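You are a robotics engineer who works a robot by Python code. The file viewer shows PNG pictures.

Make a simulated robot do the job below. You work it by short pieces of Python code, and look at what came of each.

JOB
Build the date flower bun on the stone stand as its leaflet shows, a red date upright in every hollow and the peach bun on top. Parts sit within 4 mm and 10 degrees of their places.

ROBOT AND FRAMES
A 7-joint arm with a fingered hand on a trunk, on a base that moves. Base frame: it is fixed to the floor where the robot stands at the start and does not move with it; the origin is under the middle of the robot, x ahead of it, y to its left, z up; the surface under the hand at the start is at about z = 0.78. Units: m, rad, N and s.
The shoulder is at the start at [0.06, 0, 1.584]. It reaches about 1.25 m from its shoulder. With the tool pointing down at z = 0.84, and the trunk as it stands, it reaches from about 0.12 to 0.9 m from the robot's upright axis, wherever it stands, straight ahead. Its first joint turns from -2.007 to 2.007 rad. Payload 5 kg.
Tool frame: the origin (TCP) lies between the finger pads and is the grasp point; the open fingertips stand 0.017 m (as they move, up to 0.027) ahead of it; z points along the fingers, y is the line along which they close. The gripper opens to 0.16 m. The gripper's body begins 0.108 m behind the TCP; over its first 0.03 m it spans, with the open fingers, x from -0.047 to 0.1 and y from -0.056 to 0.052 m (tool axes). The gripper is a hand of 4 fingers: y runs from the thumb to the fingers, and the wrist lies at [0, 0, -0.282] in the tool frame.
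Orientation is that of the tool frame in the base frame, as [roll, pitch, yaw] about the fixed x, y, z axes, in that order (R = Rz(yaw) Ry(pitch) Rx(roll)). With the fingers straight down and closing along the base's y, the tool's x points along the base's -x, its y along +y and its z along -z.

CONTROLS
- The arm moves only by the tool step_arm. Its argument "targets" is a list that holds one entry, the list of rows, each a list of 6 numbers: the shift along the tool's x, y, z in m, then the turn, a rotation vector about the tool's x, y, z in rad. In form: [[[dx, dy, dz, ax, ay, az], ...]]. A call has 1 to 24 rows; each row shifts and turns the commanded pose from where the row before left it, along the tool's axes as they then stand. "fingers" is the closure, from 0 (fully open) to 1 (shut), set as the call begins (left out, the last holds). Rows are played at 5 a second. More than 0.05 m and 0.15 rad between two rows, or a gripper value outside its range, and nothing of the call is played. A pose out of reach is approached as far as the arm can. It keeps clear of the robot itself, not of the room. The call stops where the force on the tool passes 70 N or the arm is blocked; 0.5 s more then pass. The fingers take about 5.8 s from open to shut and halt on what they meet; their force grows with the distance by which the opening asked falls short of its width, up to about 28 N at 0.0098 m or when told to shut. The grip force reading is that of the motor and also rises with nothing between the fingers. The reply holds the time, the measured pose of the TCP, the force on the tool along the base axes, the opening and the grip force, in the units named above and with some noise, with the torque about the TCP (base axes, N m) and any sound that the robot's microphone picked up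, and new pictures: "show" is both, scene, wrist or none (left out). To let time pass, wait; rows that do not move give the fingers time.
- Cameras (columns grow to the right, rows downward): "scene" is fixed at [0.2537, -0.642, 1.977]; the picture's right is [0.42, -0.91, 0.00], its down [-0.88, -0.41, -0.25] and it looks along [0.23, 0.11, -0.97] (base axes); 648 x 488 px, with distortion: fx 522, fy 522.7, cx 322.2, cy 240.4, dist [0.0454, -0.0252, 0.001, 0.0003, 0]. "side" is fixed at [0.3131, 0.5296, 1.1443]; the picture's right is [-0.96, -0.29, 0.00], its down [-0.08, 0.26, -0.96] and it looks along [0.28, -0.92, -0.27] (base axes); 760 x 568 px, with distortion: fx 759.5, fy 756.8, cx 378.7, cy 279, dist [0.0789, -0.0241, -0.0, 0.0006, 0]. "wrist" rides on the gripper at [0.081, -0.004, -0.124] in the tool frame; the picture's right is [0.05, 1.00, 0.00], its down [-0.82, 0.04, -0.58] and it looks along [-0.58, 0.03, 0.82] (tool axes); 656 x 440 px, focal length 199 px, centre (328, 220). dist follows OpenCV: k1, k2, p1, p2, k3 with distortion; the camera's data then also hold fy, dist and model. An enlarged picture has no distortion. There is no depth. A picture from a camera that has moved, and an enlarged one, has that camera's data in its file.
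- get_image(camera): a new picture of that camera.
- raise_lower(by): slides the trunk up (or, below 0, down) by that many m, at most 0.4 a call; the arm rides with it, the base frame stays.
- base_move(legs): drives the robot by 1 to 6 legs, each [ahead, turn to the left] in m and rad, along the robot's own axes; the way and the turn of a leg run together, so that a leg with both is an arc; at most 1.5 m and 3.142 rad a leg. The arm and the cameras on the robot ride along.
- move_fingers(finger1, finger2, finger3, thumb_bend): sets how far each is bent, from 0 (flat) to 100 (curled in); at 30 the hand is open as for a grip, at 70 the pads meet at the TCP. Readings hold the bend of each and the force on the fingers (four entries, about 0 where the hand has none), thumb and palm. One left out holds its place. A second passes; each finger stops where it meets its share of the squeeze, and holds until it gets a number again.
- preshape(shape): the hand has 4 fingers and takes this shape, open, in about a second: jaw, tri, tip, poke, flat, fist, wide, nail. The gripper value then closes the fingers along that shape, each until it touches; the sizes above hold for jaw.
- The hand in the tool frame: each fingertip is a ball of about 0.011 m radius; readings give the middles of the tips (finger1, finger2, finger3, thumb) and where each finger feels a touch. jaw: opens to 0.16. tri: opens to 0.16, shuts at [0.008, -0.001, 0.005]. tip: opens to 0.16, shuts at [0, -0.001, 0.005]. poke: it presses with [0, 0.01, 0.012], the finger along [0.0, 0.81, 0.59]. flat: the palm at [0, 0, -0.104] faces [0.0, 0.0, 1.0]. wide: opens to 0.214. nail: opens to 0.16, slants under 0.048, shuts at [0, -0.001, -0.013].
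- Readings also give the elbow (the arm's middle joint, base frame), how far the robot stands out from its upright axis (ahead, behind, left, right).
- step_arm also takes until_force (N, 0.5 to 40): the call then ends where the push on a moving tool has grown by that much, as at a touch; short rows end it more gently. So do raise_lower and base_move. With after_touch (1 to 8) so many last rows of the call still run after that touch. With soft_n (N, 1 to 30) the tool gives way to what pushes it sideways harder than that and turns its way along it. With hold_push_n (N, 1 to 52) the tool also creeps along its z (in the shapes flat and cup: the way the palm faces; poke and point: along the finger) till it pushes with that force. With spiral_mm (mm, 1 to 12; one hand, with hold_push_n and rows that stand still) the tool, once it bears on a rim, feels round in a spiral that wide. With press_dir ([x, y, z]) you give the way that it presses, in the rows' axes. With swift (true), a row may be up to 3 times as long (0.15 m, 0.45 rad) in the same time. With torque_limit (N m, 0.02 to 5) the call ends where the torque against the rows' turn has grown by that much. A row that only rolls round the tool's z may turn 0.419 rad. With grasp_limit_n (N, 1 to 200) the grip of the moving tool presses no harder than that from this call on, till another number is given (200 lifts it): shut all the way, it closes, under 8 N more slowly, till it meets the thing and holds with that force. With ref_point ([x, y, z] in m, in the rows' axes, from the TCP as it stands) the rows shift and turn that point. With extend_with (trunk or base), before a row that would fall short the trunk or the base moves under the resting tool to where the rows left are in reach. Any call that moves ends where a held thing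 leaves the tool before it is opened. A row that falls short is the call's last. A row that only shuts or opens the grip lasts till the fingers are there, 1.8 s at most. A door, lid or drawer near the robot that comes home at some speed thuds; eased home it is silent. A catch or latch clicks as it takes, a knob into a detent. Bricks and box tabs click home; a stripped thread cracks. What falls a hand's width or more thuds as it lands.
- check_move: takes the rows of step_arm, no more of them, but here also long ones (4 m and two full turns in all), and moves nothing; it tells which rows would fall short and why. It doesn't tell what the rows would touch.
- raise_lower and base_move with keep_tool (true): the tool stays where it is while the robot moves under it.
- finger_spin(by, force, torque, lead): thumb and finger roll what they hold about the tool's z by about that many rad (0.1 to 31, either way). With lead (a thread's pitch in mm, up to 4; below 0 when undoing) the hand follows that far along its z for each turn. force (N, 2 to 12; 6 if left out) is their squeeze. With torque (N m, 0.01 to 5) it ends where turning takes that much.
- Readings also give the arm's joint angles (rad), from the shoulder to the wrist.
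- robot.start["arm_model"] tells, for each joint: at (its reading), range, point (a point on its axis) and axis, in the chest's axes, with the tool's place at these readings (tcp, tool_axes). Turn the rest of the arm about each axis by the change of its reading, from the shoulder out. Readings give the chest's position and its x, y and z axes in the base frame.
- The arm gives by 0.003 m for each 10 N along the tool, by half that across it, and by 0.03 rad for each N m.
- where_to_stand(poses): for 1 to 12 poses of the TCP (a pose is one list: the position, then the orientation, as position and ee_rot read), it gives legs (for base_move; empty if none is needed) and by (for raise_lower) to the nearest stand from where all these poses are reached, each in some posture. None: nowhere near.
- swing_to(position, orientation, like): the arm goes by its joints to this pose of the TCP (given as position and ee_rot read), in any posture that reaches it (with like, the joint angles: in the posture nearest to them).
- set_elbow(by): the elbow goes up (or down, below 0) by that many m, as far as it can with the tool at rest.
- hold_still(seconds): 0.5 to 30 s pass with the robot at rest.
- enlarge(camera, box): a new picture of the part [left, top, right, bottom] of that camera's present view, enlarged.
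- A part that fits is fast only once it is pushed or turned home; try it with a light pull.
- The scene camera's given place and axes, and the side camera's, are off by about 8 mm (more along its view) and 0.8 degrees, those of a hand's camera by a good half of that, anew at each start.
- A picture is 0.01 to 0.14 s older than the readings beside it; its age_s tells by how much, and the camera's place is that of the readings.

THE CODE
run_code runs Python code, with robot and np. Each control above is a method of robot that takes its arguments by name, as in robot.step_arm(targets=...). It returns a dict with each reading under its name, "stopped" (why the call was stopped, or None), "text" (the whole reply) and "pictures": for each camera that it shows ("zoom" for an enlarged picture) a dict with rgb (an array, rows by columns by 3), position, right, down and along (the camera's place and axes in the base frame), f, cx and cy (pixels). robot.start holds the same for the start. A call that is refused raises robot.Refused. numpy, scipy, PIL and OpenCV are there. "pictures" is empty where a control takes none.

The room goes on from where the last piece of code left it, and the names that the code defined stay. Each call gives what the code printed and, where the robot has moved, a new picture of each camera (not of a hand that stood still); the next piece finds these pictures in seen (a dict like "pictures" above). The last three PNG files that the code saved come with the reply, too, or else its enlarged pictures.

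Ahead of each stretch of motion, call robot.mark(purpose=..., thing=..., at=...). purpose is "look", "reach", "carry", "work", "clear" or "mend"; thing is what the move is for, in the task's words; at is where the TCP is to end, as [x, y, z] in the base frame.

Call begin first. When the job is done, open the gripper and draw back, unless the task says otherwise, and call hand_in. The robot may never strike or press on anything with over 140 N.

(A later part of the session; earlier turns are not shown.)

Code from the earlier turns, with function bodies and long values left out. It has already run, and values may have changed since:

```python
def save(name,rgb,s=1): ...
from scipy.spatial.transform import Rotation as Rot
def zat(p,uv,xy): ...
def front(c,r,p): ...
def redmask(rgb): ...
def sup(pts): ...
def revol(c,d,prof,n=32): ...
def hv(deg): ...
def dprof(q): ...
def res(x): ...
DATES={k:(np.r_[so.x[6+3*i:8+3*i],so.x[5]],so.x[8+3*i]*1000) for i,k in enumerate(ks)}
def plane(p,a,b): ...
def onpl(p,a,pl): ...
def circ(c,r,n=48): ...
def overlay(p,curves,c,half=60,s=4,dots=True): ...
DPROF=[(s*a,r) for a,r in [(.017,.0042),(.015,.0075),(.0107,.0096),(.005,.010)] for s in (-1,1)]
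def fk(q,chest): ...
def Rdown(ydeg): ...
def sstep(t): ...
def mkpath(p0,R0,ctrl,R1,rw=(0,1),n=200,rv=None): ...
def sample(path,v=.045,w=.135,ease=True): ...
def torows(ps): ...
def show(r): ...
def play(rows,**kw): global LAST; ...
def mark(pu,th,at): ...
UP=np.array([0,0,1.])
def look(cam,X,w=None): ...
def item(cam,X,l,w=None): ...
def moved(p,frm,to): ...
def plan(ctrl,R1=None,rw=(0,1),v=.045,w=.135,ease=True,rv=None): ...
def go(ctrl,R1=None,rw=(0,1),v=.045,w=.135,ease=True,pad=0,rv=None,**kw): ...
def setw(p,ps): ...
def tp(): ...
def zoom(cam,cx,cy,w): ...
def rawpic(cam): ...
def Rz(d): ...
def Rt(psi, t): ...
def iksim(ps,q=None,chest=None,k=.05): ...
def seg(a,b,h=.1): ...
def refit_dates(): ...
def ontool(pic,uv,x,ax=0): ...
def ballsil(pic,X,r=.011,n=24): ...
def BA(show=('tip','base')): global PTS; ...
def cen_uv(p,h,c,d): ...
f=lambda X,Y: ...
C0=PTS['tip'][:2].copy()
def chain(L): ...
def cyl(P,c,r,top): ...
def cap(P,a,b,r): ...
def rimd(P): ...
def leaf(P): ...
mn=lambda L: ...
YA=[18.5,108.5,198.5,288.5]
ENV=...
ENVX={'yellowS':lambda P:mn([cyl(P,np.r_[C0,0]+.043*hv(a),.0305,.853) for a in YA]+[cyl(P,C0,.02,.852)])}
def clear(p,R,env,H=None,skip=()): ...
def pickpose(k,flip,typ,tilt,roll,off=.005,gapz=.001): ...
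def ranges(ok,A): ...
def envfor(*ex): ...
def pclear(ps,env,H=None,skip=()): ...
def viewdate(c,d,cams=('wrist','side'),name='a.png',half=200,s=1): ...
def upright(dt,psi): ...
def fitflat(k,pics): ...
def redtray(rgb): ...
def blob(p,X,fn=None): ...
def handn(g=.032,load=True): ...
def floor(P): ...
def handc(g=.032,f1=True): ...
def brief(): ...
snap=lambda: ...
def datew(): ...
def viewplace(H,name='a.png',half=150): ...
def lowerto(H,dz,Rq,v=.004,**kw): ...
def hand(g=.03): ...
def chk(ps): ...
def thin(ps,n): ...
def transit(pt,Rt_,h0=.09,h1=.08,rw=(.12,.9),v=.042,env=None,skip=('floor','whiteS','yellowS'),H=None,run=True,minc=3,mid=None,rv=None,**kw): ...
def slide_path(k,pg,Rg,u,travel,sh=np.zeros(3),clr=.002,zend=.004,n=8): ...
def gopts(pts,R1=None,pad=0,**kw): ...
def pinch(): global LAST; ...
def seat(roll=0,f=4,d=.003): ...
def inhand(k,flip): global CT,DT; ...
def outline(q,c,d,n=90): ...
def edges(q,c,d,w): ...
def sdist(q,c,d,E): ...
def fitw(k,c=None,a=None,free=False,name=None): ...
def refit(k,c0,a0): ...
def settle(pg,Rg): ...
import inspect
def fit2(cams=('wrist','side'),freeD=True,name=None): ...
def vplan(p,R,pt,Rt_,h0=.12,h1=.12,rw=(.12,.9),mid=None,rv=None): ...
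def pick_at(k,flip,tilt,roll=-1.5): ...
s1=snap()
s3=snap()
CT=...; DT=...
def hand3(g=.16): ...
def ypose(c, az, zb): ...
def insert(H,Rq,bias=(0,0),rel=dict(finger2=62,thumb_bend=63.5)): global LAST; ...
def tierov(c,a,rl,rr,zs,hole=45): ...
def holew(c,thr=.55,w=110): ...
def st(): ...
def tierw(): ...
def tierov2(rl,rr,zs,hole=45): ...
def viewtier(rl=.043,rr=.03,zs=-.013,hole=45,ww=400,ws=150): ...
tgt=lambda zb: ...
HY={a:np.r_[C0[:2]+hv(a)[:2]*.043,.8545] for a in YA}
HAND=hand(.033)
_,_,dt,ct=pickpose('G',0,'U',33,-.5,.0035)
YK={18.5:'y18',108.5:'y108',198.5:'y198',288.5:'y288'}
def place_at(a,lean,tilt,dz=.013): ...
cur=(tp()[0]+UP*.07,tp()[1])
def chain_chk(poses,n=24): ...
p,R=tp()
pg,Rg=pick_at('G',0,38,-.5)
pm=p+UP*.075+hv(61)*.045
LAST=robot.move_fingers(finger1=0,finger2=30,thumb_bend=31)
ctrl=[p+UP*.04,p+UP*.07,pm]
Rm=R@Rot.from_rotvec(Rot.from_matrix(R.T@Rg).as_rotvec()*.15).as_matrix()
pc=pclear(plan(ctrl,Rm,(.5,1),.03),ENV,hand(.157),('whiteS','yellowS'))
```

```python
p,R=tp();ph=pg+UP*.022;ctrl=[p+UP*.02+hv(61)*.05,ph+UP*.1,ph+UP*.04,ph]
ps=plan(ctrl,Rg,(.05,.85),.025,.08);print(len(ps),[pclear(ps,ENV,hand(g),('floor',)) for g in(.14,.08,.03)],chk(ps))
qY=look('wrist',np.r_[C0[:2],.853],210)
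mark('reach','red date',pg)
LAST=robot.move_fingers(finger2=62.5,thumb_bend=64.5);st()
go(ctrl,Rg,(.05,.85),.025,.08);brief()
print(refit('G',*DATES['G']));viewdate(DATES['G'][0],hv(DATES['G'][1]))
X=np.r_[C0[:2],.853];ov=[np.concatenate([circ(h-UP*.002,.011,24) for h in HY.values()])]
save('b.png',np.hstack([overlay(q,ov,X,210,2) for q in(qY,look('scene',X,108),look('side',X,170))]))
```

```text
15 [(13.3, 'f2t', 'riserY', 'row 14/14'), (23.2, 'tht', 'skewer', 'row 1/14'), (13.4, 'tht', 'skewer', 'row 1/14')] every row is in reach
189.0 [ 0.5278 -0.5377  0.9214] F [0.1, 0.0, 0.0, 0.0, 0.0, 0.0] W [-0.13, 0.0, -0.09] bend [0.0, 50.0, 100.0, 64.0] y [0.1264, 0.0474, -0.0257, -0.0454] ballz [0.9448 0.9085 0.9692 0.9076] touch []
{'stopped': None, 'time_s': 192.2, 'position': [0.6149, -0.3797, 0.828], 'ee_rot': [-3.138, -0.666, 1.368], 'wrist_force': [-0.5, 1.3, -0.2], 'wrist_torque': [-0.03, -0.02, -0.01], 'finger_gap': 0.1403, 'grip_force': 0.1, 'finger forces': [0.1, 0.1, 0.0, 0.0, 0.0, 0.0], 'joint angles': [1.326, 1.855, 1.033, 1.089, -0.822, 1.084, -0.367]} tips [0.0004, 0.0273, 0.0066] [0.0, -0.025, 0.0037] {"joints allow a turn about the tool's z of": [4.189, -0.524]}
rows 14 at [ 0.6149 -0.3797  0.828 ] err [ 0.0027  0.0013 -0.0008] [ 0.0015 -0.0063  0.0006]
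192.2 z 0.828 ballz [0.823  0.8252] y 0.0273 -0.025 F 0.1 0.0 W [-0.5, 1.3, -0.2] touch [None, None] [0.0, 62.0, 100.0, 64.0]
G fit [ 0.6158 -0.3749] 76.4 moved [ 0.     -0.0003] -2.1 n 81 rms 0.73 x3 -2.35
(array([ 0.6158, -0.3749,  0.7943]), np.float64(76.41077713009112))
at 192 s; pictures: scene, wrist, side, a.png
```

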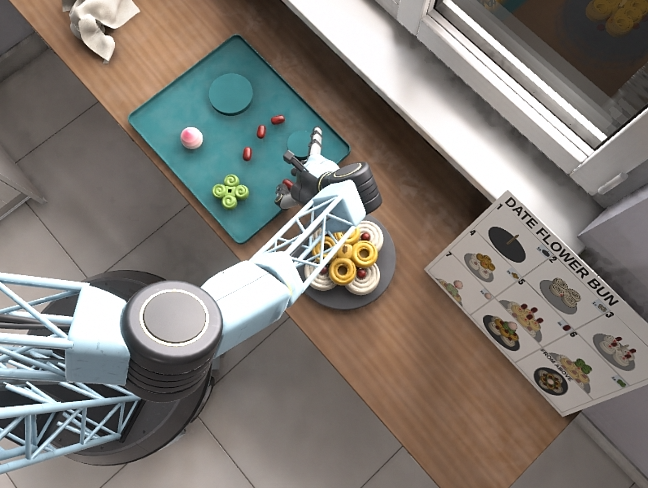

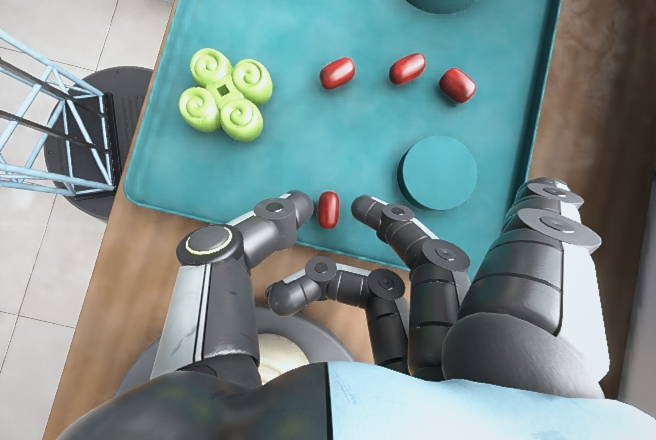

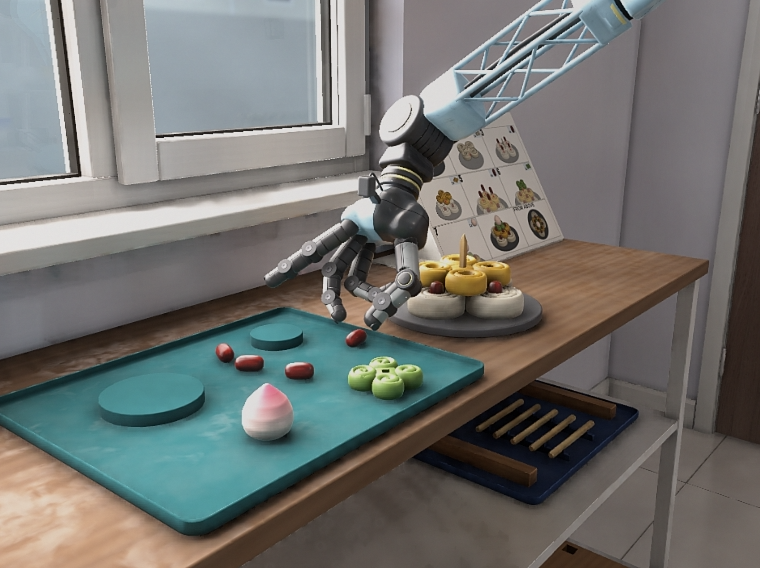

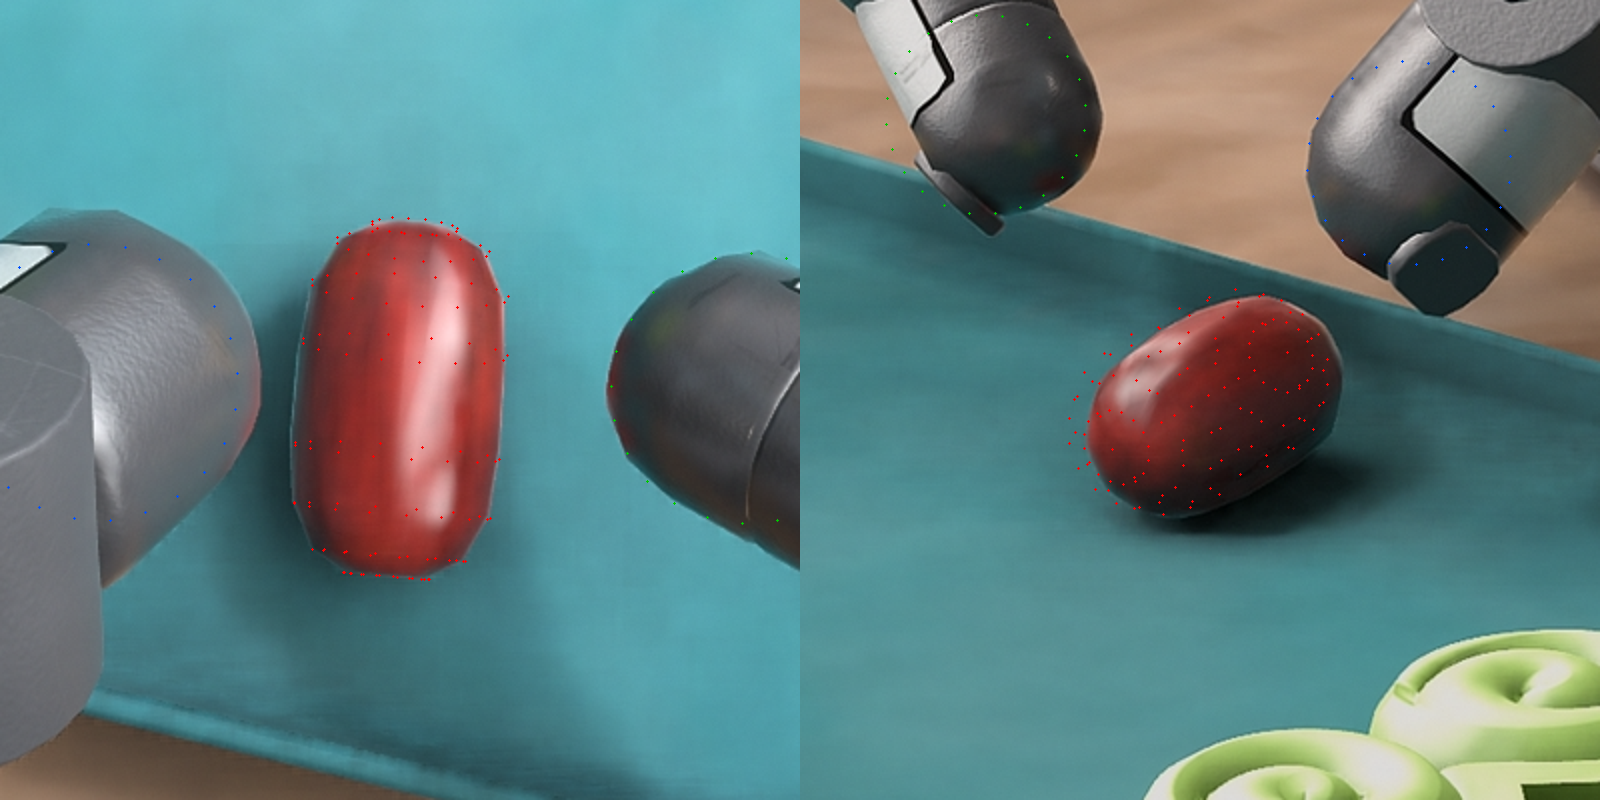

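```python
def pick_fine(k,flip,tilt,zf=.7997,zt=.8027):
    # roll and height so that both nails end just over the tray
    T=np.array(LAST['fingertips']);roll=-.5
    for i in range(3):
        pg,Rg=pick_at(k,flip,tilt,roll);b=T[[1,3]]@Rg.T;roll+=np.degrees(((zf-zt)-(b[0,2]-b[1,2]))/(T[1,1]-T[3,1]))
    roll=np.clip(roll,-2,1);pg,Rg=pick_at(k,flip,tilt,roll);b=T[[1,3]]@Rg.T;pg[2]=max(zf-b[0,2],zt-b[1,2]);print('roll',round(roll,1),pg);return pg,Rg
def settle(pg,Rg,**kw):
    r=go([pg],Rg,v=.004,w=.04,ease=False,**kw);brief()
    if max(LAST['finger forces'])>.35 and min([(tp()[0]+tp()[1]@x)[2] for x in LAST.get('touch',[]) if x is not None]+[1])<.79:
        gopts([tp()[0]+UP*.0012]);brief()
save('c.png',np.hstack([overlay(q,ov,X,210,2) for q in(qY,look('scene',X,108))]))
pg,Rg=pick_fine('G',0,38);pg[:2]-=[.0012,.0005]
settle(pg,Rg,grasp_limit_n=2.5);DATES['G']=refit('G',*DATES['G']);viewdate(DATES['G'][0],hv(DATES['G'][1]),name='b.png')
p,R=tp();ct=R.T@(DATES['G'][0]-p);print(ct)
if abs(ct[1]-.0015)<.0025 and p[2]<pg[2]+.0012:
    pinch();inhand('G',0);viewdate(*datew())
```

```text
roll -1.1 [ 0.614  -0.3812  0.8052]
{'stopped': None, 'time_s': 193.8, 'position': [0.6109, -0.3818, 0.806], 'ee_rot': [-3.113, -0.666, 1.32], 'wrist_force': [-0.2, -0.4, 0.1], 'wrist_torque': [0.02, -0.04, 0.03], 'finger_gap': 0.1418, 'grip_force': 0.1, 'finger forces': [0.1, 0.0, 0.1, 0.0, 0.0, 0.0], 'joint angles': [1.318, 1.89, 1.035, 1.04, -0.826, 1.084, -0.36]} tips [0.0004, 0.0273, 0.0066] [0.0, -0.025, 0.0037] {"joints allow a turn about the tool's z of": [4.014, -0.175]}
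rows 6 at [ 0.6109 -0.3818  0.806 ] err [-0.0019 -0.0001  0.0008] [0.0038 0.0033 0.004 ]
193.8 z 0.806 ballz [0.8004 0.8037] y 0.0273 -0.025 F 0.0 0.0 W [-0.2, -0.4, 0.1] touch [None, None] [0.0, 62.0, 100.0, 64.0]
G fit [ 0.6143 -0.374 ] 77.2 moved [-0.0001 -0.0002] 0.8 n 68 rms 0.99 x3 -2.67
[-0.0006  0.0018  0.0144]
195.1 z 0.8061 ballz [0.8009 0.8034] y 0.0237 -0.0217 F 0.0 0.1 W [0.14, 0.01, 0.09] touch [None, None] [0.0, 63.0, 100.0, 65.0]
195.6 z 0.8061 ballz [0.8008 0.8041] y 0.023 -0.0212 F 0.0 0.0 W [0.1, -0.27, 0.26] touch [None, None] [0.0, 64.0, 100.0, 65.0]
196.1 z 0.8061 ballz [0.8006 0.8026] y 0.0219 -0.0198 F 0.0 0.0 W [0.19, 0.56, -0.15] touch [None, None] [0.0, 64.0, 100.0, 66.0]
196.6 z 0.8061 ballz [0.8014 0.8035] y 0.0212 -0.0189 F 0.2 0.0 W [0.13, 0.04, 0.18] touch [None, None] [0.0, 65.0, 100.0, 66.0]
197.1 z 0.8062 ballz [0.8015 0.8024] y 0.0212 -0.0181 F 0.4 0.6 W [0.0, -0.06, 0.25] touch [([-0.0026, 0.0113, 0.0098], np.float64(0.7967)), ([-0.0018, -0.0064, 0.0068], np.float64(0.7999))] [0.0, 65.0, 100.0, 67.0]
197.6 z 0.8063 ballz [0.8    0.8032] y 0.021 -0.0175 F 0.7 1.3 W [-0.35, -0.06, 0.25] touch [([-0.002, 0.0122, 0.009], np.float64(0.7977)), ([-0.0021, -0.0059, 0.0065], np.float64(0.8))] [0.0, 65.0, 100.0, 68.0]
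G fit [ 0.6149 -0.3742] 77.1 moved [ 0.0006 -0.0002] -0.1 n 52 rms 0.99 x3 -2.51
CT [-0.0011  0.0026  0.015 ] DT [ 0.7854 -0.009   0.6189]
at 198 s; pictures: scene, wrist, side, c.png, b.png, a.png
```

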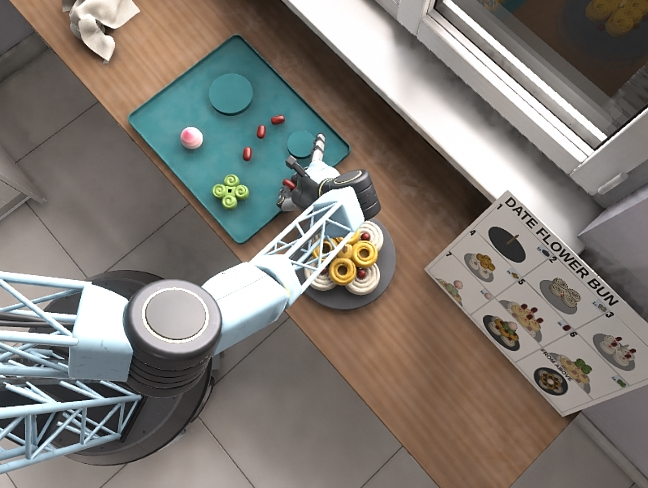

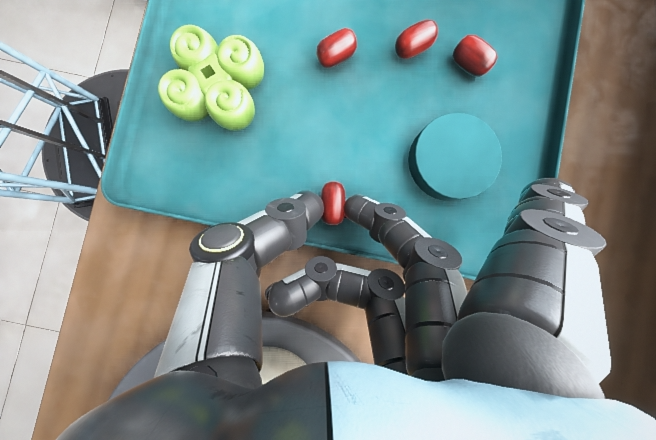

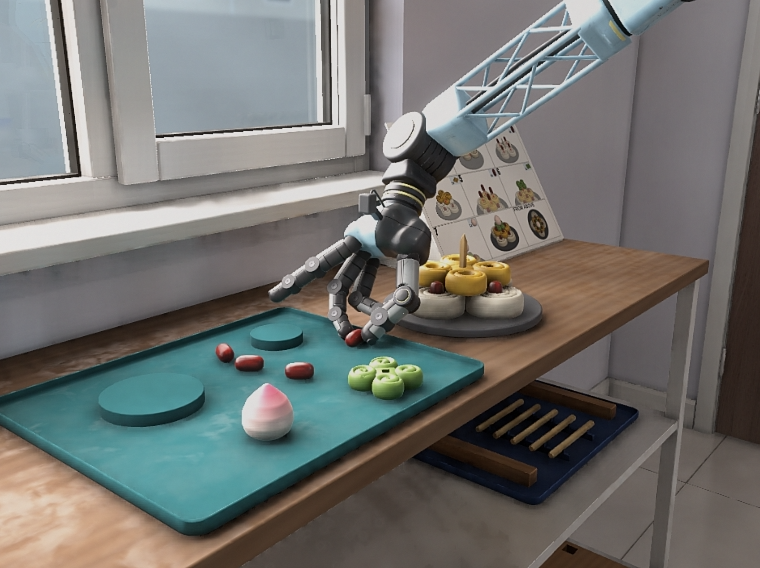

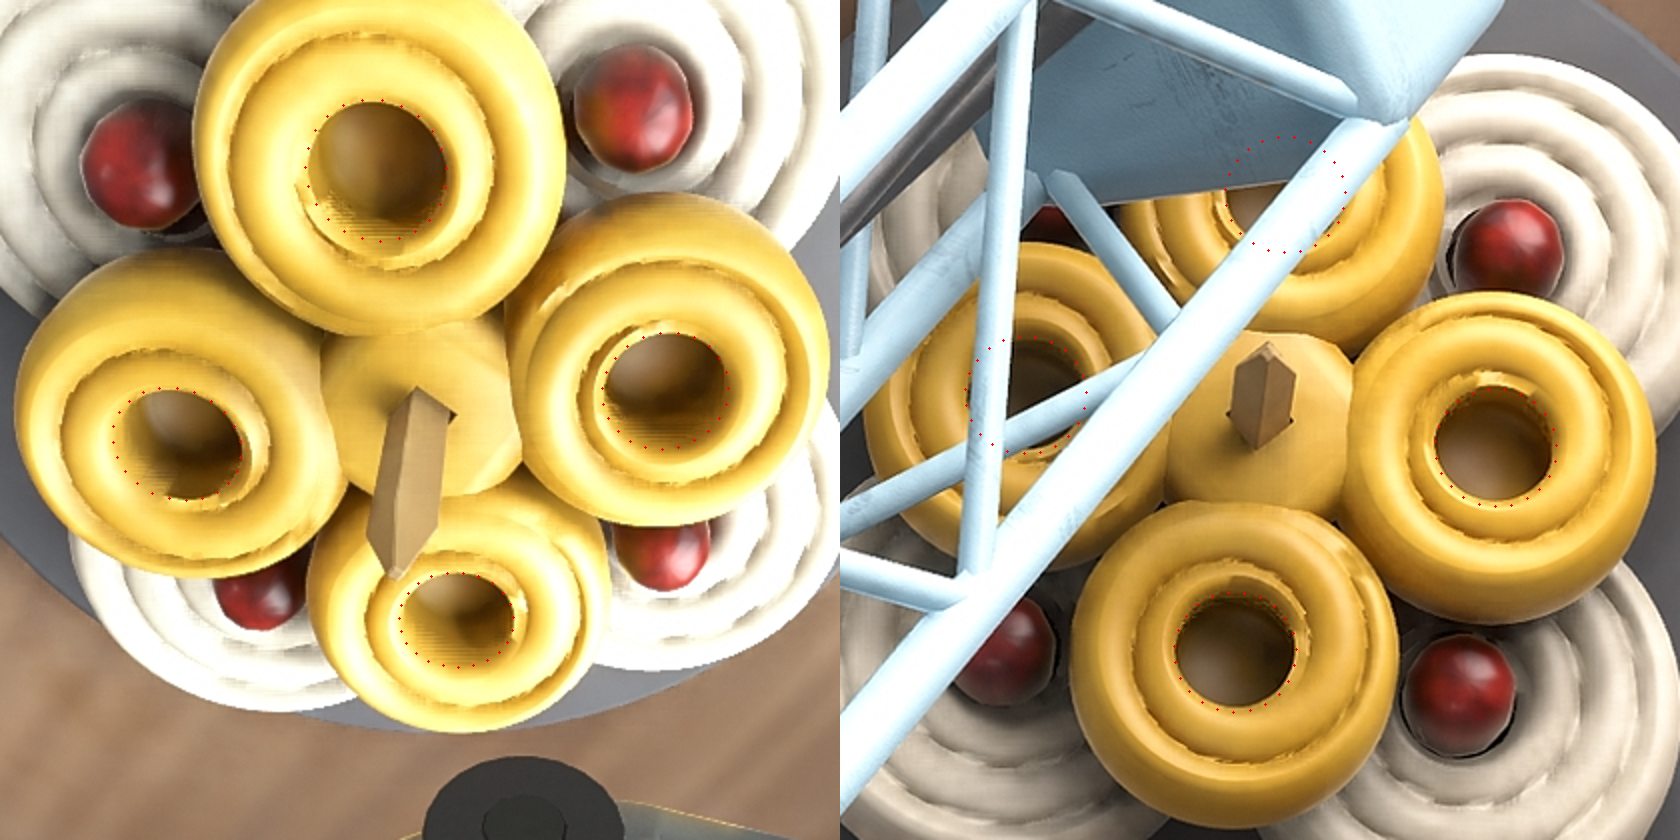

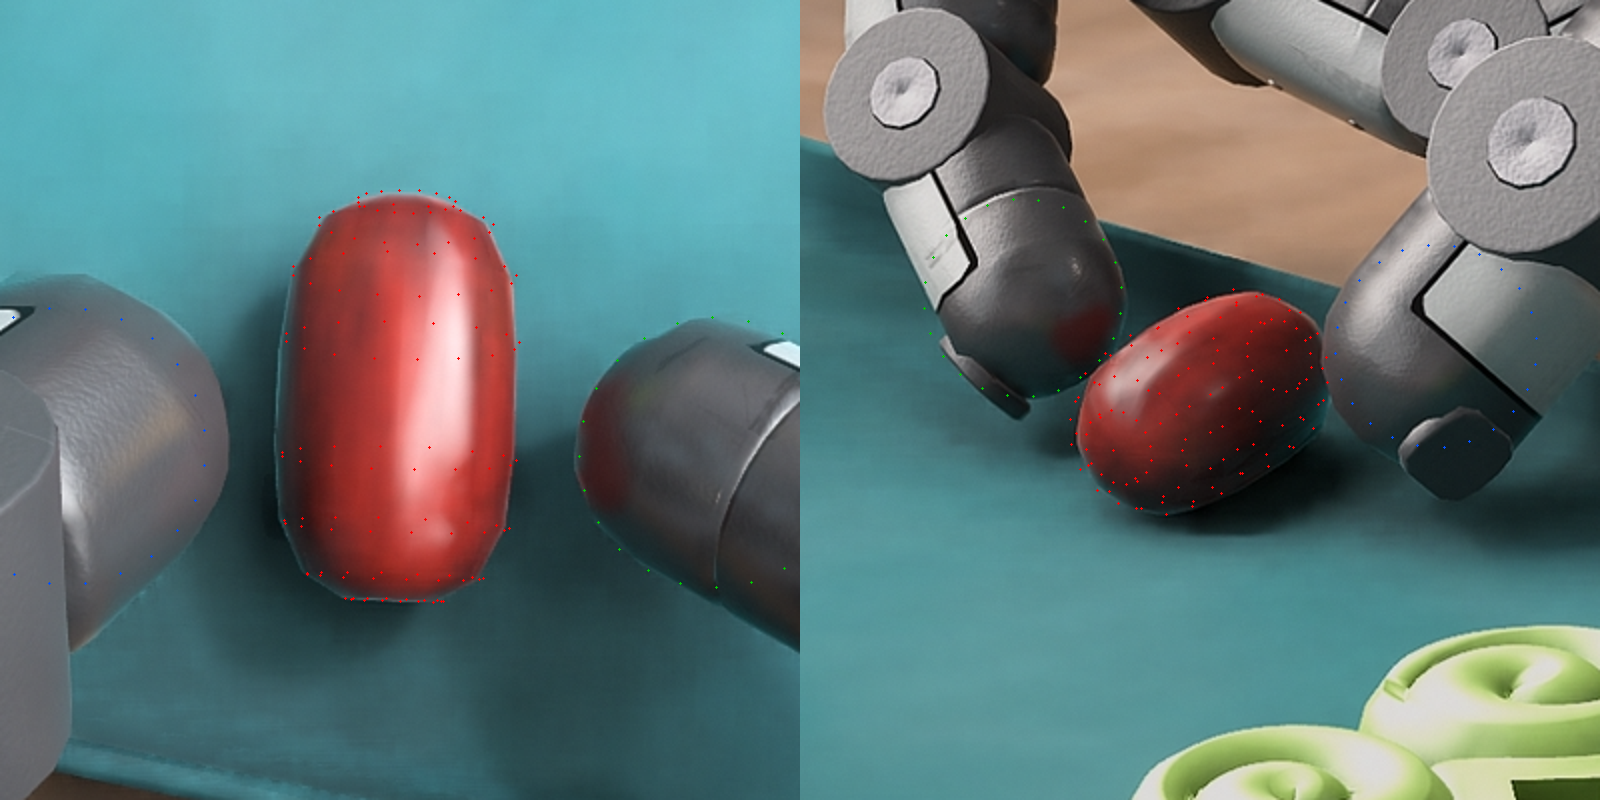

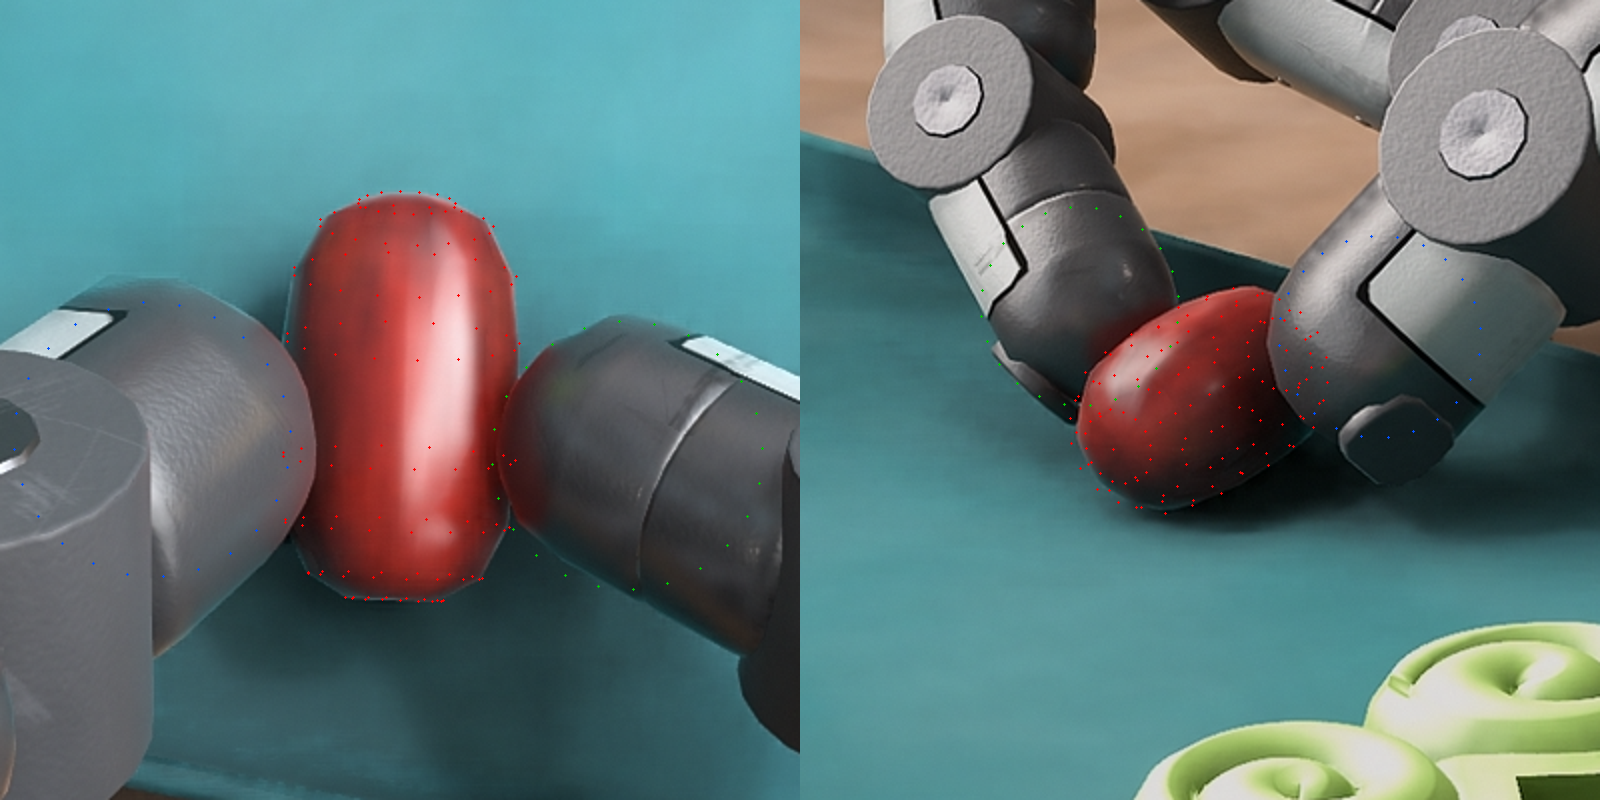

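```python
def handd():
    H=hand(.017);H['date']=np.array([[*(CT+DT*s),.0098] for s in(-.008,0,.008)]);return H
def lift(k,flip,Hh):
    global CT,DT,s1,s3
    mark('carry','red date',Hh+UP*.02)
    seat(.5,4,.003);inhand(k,flip);s1=snap()
    p,R=tp();go([p+UP*.013],v=.004,ease=False);brief();s3=snap();F=LAST['finger forces'];save('b.png',np.hstack([s1,s3]))
    if min(F[1],F[4])<.5: return False
    c0=CT;CT,DT=fit2();return np.linalg.norm(CT-c0)<.003
def carry(k,Hh,lean,hs=((.12,.15),),minc=5,**kw):
    Rq=upright(DT,lean);pq=Hh+UP*.027-Rq@CT;mark('carry','red date',pq-UP*.014)
    for h0,h1 in hs:
        if transit(pq,Rq,h0=h0,h1=h1,env=envfor('d'+k),H=handd(),minc=minc,**kw):
            brief();save('b.png',np.hstack([s1,s3,snap()]));viewplace(Hh);return Rq
for a in HY: HY[a][2]=.854
Hh=HY[288.5]
if lift('G',0,Hh): Rq=carry('G',Hh,102,((.14,.15),(.16,.18),(.18,.22)))
```

```text
{'stopped': "stopped in row 4: the force on the tool changed by as much as was asked; the commanded pose now lies on the row's line, as far along as the tool got", 'time_s': 199.1, 'position': [0.6105, -0.3826, 0.8058], 'ee_rot': [-3.121, -0.66, 1.323], 'wrist_force': [-1.8, 0.7, 3.0], 'wrist_torque': [0.04, -0.02, 0.03], 'finger_gap': 0.1345, 'grip_force': 1.9, 'finger forces': [0.0, 1.2, 0.1, 0.0, 2.4, 0.1], 'joint angles': [1.318, 1.888, 1.031, 1.042, -0.829, 1.075, -0.361]} tips [0.0, 0.0222, 0.0074] [-0.0003, -0.0168, 0.0054] {'touch': [None, [-0.0022, 0.0126, 0.0096], None, [-0.0031, -0.0077, 0.0078]], "joints allow a turn about the tool's z of": [4.014, -0.175], 'stopped in row 4': "the force on the tool changed by as much as was asked; the commanded pose now lies on the row's line, as far along as the tool got"}
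rows 4 at [ 0.6105 -0.3826  0.8058] err [-0.0001 -0.0007  0.0025] [-0.0063  0.0041 -0.001 ]
199.1 z 0.8058 ballz [0.7996 0.8016] y 0.0222 -0.0168 F 1.2 2.4 W [-1.8, 0.7, 3.0] touch [([-0.0022, 0.0126, 0.0096], np.float64(0.7967)), ([-0.0031, -0.0077, 0.0078], np.float64(0.7979))] [0.0, 64.0, 100.0, 69.0]
G fit [ 0.6156 -0.3737] 76.8 moved [0.0013 0.0003] -0.5 n 54 rms 1.0 x3 -2.11
CT [0.0005 0.0031 0.0155] DT [ 0.7899 -0.0047  0.6133]
{'stopped': None, 'time_s': 200.2, 'position': [0.6116, -0.3829, 0.8175], 'ee_rot': [-3.121, -0.66, 1.323], 'wrist_force': [-0.6, -0.2, -1.4], 'wrist_torque': [-0.01, 0.0, -0.01], 'finger_gap': 0.1345, 'grip_force': 1.5, 'finger forces': [0.0, 1.1, 0.0, 0.1, 1.1, 0.1], 'joint angles': [1.33, 1.864, 1.026, 1.08, -0.824, 1.068, -0.342]} tips [0.0, 0.0222, 0.0074] [-0.0003, -0.0168, 0.0054] {'touch': [None, [-0.0025, 0.0127, 0.0092], None, [-0.0016, -0.0067, 0.008]], "joints allow a turn about the tool's z of": [4.189, -0.524]}
rows 4 at [ 0.6116 -0.3829  0.8175] err [ 0.0011 -0.0003 -0.0013] [0. 0. 0.]
200.2 z 0.8175 ballz [0.8113 0.8133] y 0.0222 -0.0168 F 1.1 1.1 W [-0.6, -0.2, -1.4] touch [([-0.0025, 0.0127, 0.0092], np.float64(0.8085)), ([-0.0016, -0.0067, 0.008], np.float64(0.8103))] [0.0, 64.0, 100.0, 69.0]
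n [65, 23] rms 1.92 shift tool [ 0.0002 -0.     -0.0008] deg [-13.6466   0.9107]
18 (10.2, 'date', 'yellowS', 'row 18/18') every row is in reach
{'stopped': None, 'time_s': 204.3, 'position': [0.5172, -0.5919, 0.8892], 'ee_rot': [3.075, 1.146, 1.719], 'wrist_force': [-0.7, -0.6, 0.2], 'wrist_torque': [-0.03, 0.02, 0.03], 'finger_gap': 0.1345, 'grip_force': 0.8, 'finger forces': [0.1, 1.1, 0.0, 0.0, 1.2, 0.0], 'joint angles': [0.991, 1.538, 0.295, 1.686, -2.679, 1.34, 1.349]} tips [0.0, 0.0222, 0.0074] [-0.0003, -0.0168, 0.0054] {'touch': [None, [-0.0019, 0.0119, 0.0088], None, [-0.0017, -0.0065, 0.0083]], "joints allow a turn about the tool's z of": [1.92, -4.538]}
rows 18 at [ 0.5172 -0.5919  0.8892] err [0.0002 0.0029 0.0016] [-0.0008 -0.0077 -0.0006]
elbow [0.3431, -0.4128, 1.4474]
204.3 z 0.8892 ballz [0.8868 0.8868] y 0.0222 -0.0168 F 1.1 1.2 W [-0.7, -0.6, 0.2] touch [([-0.0019, 0.0119, 0.0088], np.float64(0.8876)), ([-0.0017, -0.0065, 0.0083], np.float64(0.8872))] [0.0, 64.0, 100.0, 69.0]
date-hollow [0.0003 0.0029 0.0286] tilt [ 0.008 -0.001 -1.   ]
at 204 s; pictures: scene, wrist, side, b.png, a.png
```

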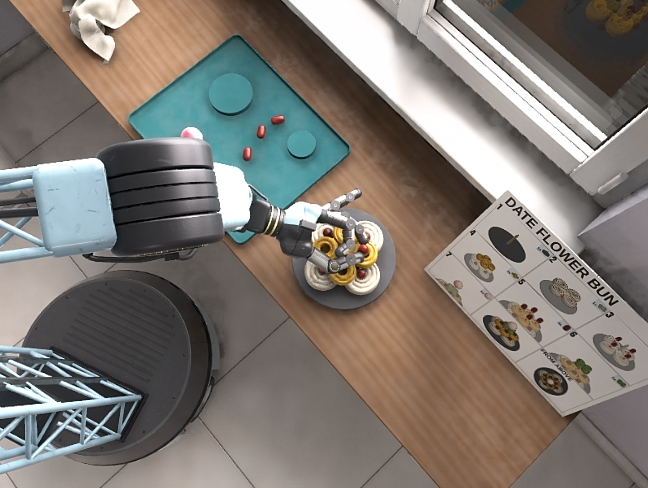

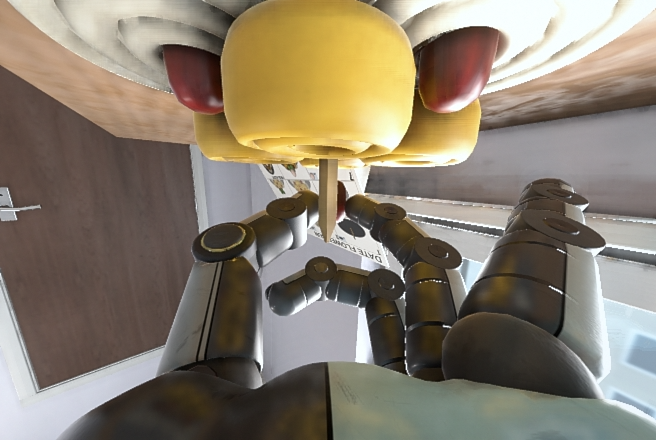

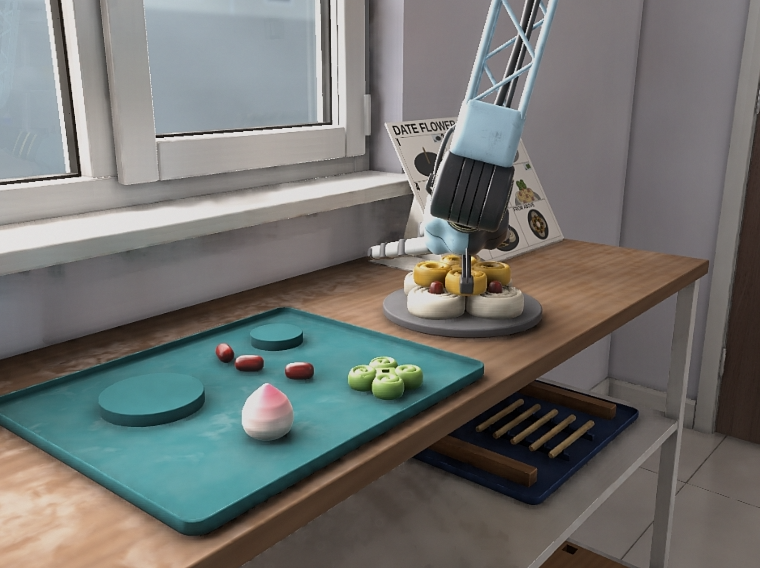

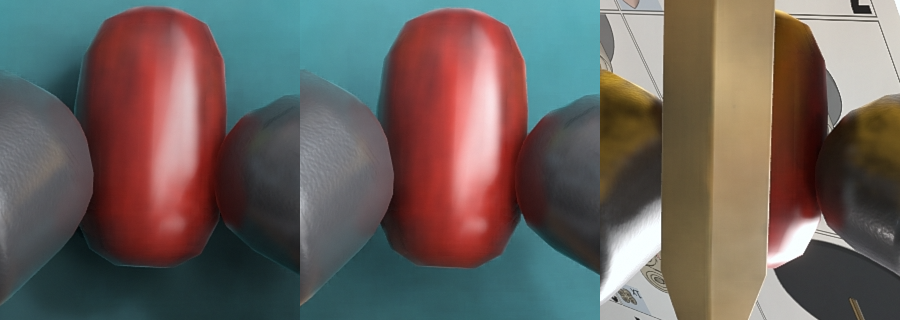

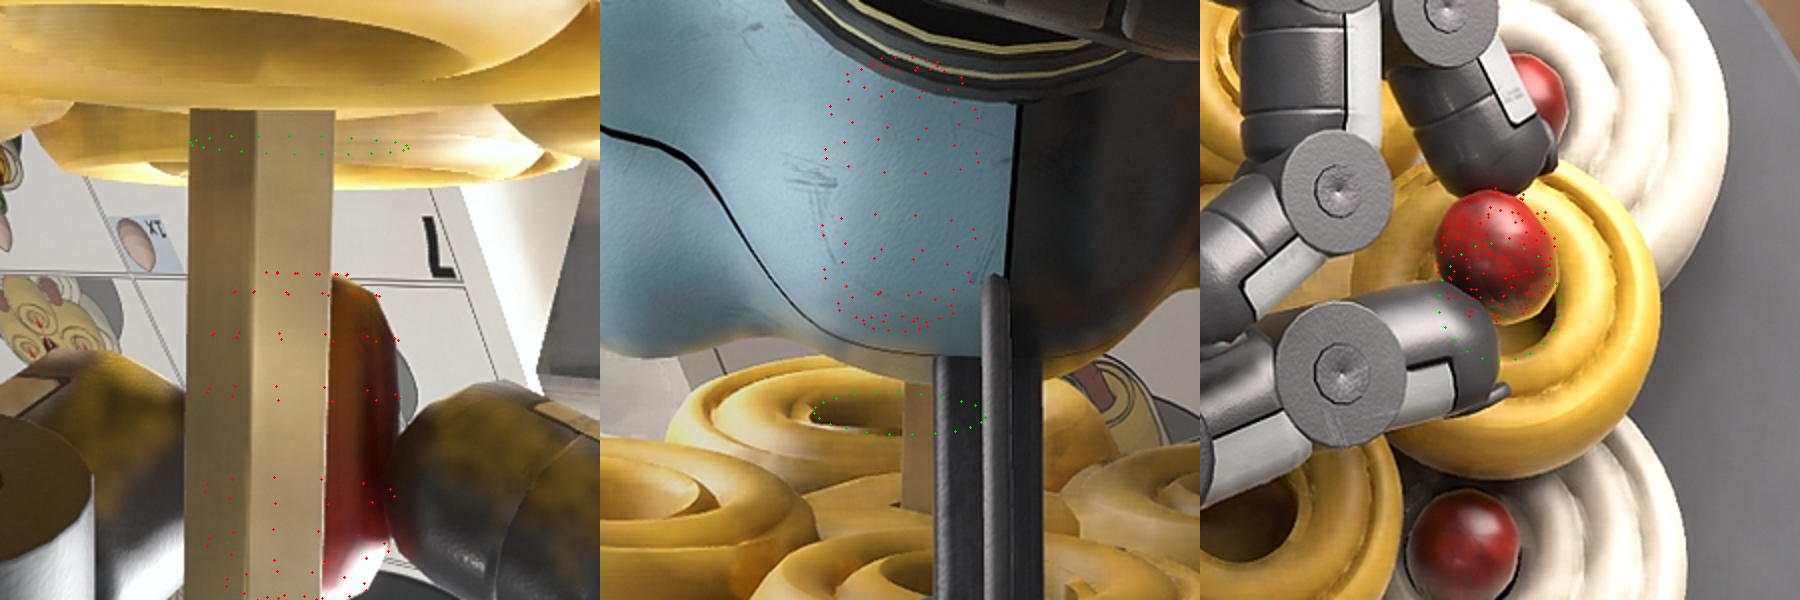

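```python
DT=np.array([.7899,0,.6133]);DT/=np.linalg.norm(DT);CT=np.array([.0003,.0031,.0152])
c,d=datew();q=look('scene',c,108);save('a.png',np.hstack([overlay(q,[revol(c,d,DPROF,24),circ(Hh-UP*.001,.011,24)],c,80,5),overlay(q,[],c,80,5)]));print(c-Hh,d)
Rq=upright(DT,102);print(clear(Hh+UP*.012-Rq@CT,Rq,envfor('dG'),hand(.028),('yellowS',)))
```

```text
[0.0004 0.0023 0.0288] [ 0.0746 -0.2234 -0.9719]
(0.00793429584297349, 'f3', 'skewer')
at 204 s; pictures: a.png
```

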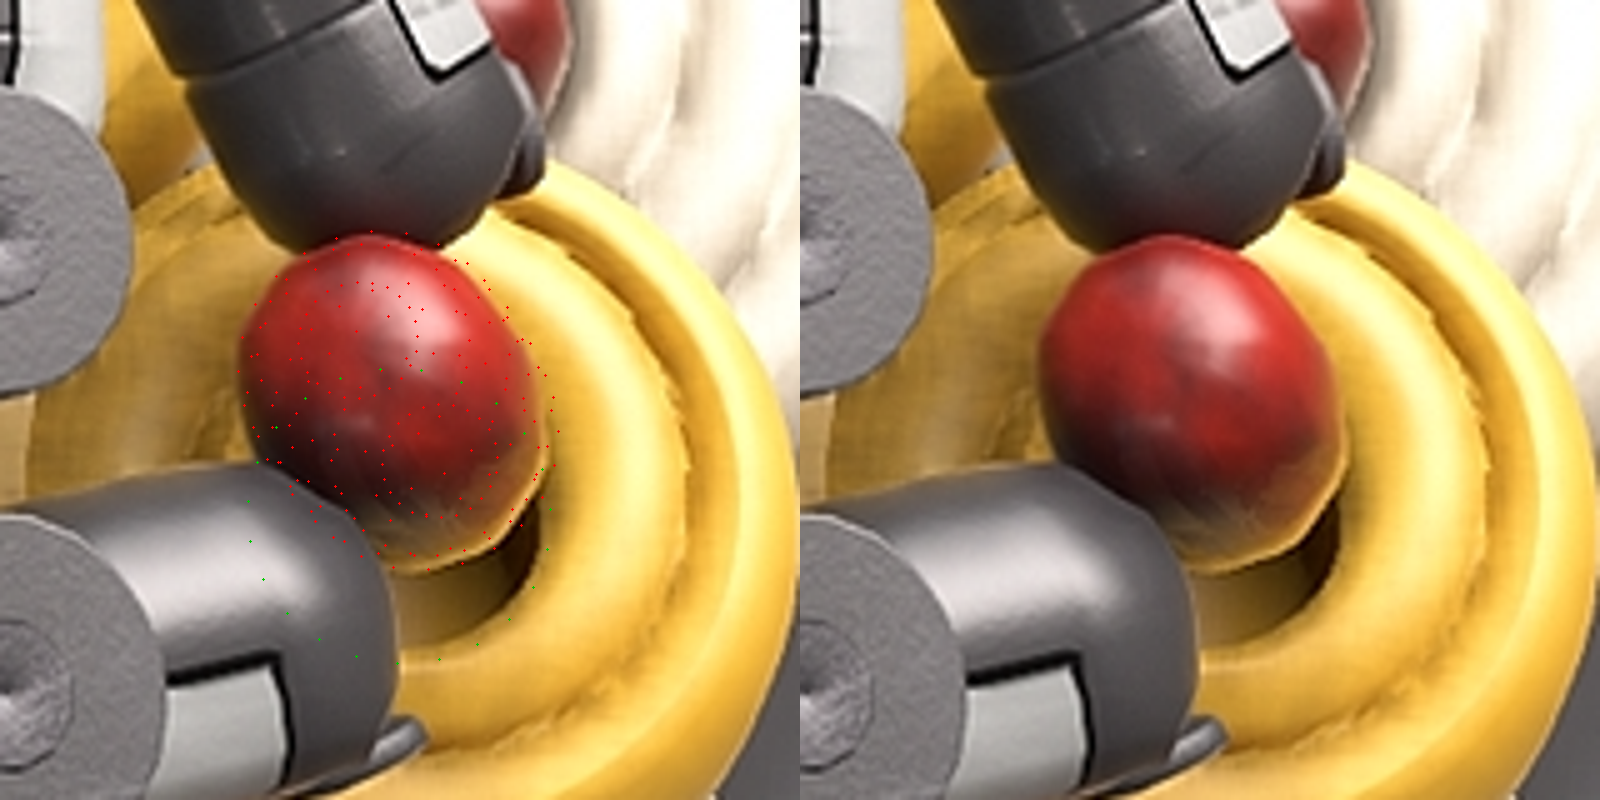

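```python
CT=np.array([.0004,.003,.0149]);Rq=upright(DT,102);pq=Hh+UP*.02-Rq@CT
go([pq],Rq,v=.003,w=.07);brief();viewplace(Hh)
```

```text
{'stopped': None, 'time_s': 205.8, 'position': [0.5135, -0.599, 0.8827], 'ee_rot': [-3.137, 0.908, 1.781], 'wrist_force': [0.1, 0.0, 0.2], 'wrist_torque': [-0.04, 0.0, 0.02], 'finger_gap': 0.1345, 'grip_force': 1.0, 'finger forces': [0.1, 1.2, 0.0, 0.1, 1.2, 0.1], 'joint angles': [1.051, 1.45, 0.335, 1.705, -2.583, 1.063, 1.213]} tips [0.0, 0.0222, 0.0074] [-0.0003, -0.0168, 0.0054] {'touch': [None, [-0.0026, 0.0135, 0.0088], None, [-0.0019, -0.0051, 0.0076]], "joints allow a turn about the tool's z of": [2.269, -5.76]}
rows 6 at [ 0.5135 -0.599   0.8827] err [-0.004  -0.0026 -0.0008] [ 0.002   0.0033 -0.0029]
205.8 z 0.8827 ballz [0.8781 0.8797] y 0.0222 -0.0168 F 1.2 1.2 W [0.1, 0.0, 0.2] touch [([-0.0026, 0.0135, 0.0088], np.float64(0.8793)), ([-0.0019, -0.0051, 0.0076], np.float64(0.8795))] [0.0, 64.0, 100.0, 69.0]
date-hollow [-0.004  -0.0026  0.0192] tilt [-0.003  0.002 -1.   ]
at 206 s; pictures: scene, wrist, side, a.png
```

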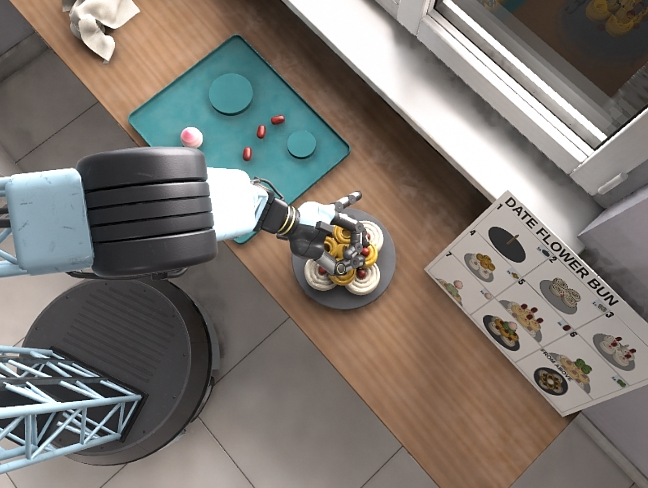

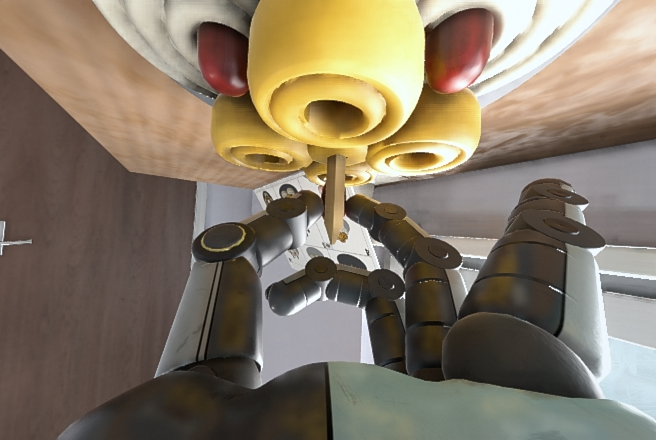

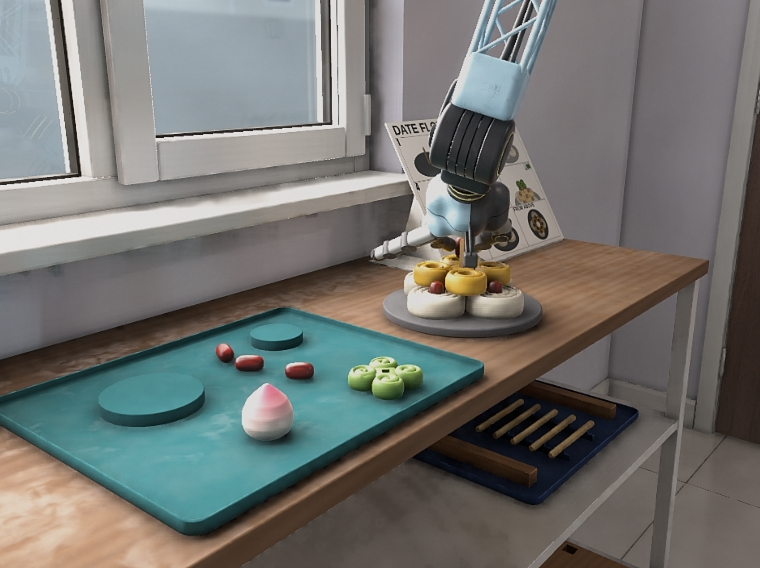

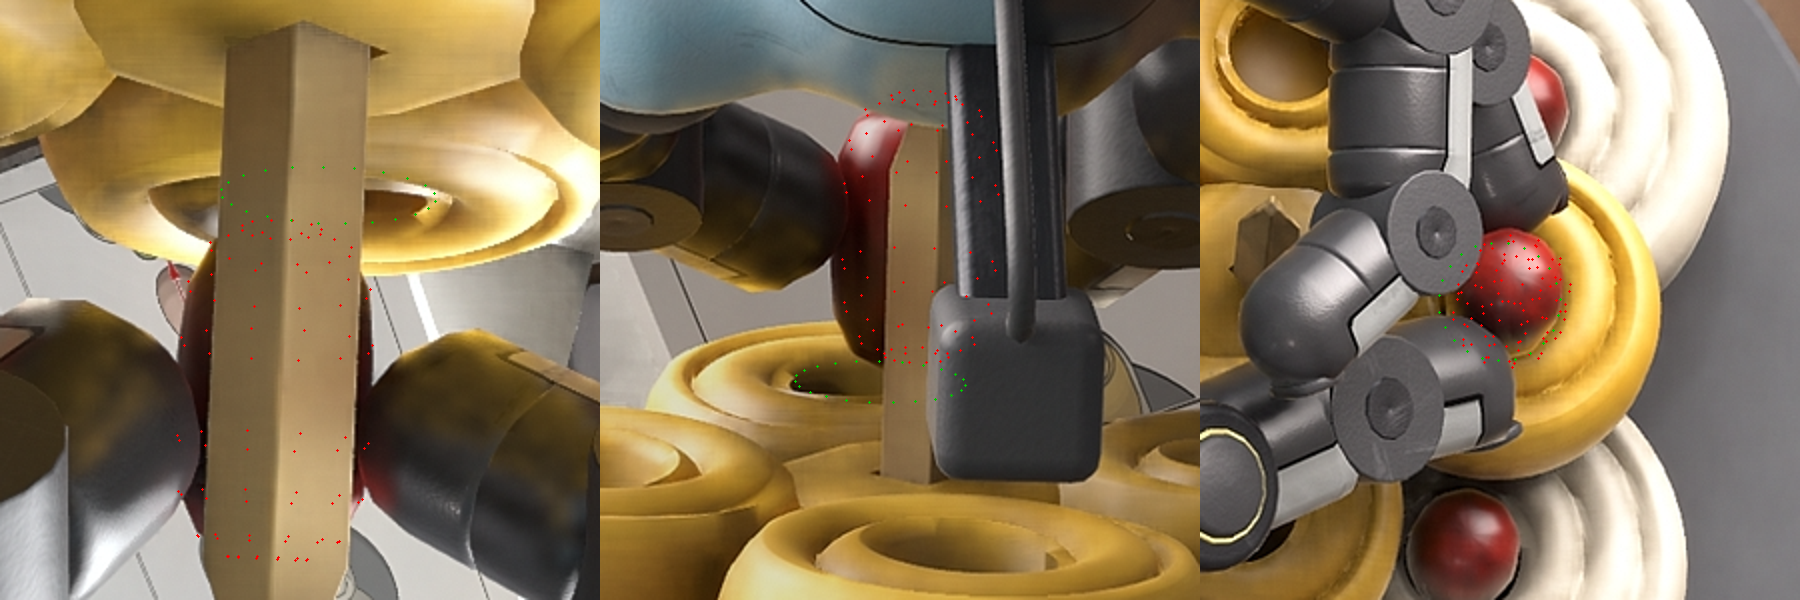

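```python
print(insert(Hh,Rq,rel=dict(finger2=62.5,thumb_bend=64.5)))
```

```text
{'stopped': None, 'time_s': 206.7, 'position': [0.5163, -0.5979, 0.8818], 'ee_rot': [-3.137, 0.908, 1.78], 'wrist_force': [-0.2, -0.5, 0.3], 'wrist_torque': [-0.01, -0.01, -0.03], 'finger_gap': 0.1345, 'grip_force': 1.4, 'finger forces': [0.1, 1.1, 0.0, 0.0, 1.2, 0.0], 'joint angles': [1.047, 1.452, 0.335, 1.702, -2.58, 1.063, 1.211]} tips [0.0, 0.0222, 0.0074] [-0.0003, -0.0168, 0.0054] {'touch': [None, [-0.0018, 0.0128, 0.0095], None, [-0.0021, -0.0056, 0.0077]], "joints allow a turn about the tool's z of": [2.269, -5.76]}
err [ 0.0004 -0.0005 -0.0002]
mouth [-0.0013 -0.0015] 0.018307988375922846 dz 0.010346741893671092
{'stopped': None, 'time_s': 207.7, 'position': [0.5194, -0.5962, 0.8733], 'ee_rot': [-3.137, 0.908, 1.78], 'wrist_force': [-0.4, 0.0, 1.2], 'wrist_torque': [-0.01, 0.02, 0.01], 'finger_gap': 0.1344, 'grip_force': 1.7, 'finger forces': [0.0, 1.2, 0.0, 0.1, 2.4, 0.0], 'joint angles': [1.04, 1.468, 0.333, 1.686, -2.58, 1.065, 1.215]} tips [0.0, 0.0222, 0.0074] [-0.0003, -0.0168, 0.0054] {'touch': [None, [-0.002, 0.0132, 0.0096], None, [0.0035, -0.0151, 0.0146]], "joints allow a turn about the tool's z of": [2.269, -5.76]}
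err [ 0.0022  0.0006 -0.0005]
207.7 z 0.8733 ballz [0.8687 0.8703] y 0.0222 -0.0168 F 1.2 2.4 W [-0.4, 0.0, 1.2] touch [([-0.002, 0.0132, 0.0096], np.float64(0.8689)), ([0.0035, -0.0151, 0.0146], np.float64(0.8616))] [0.0, 64.0, 100.0, 69.0]
date-hollow [0.0018 0.0002 0.0098] tilt [-0.003  0.002 -1.   ]
False
at 208 s; pictures: scene, wrist, side, b.png
```

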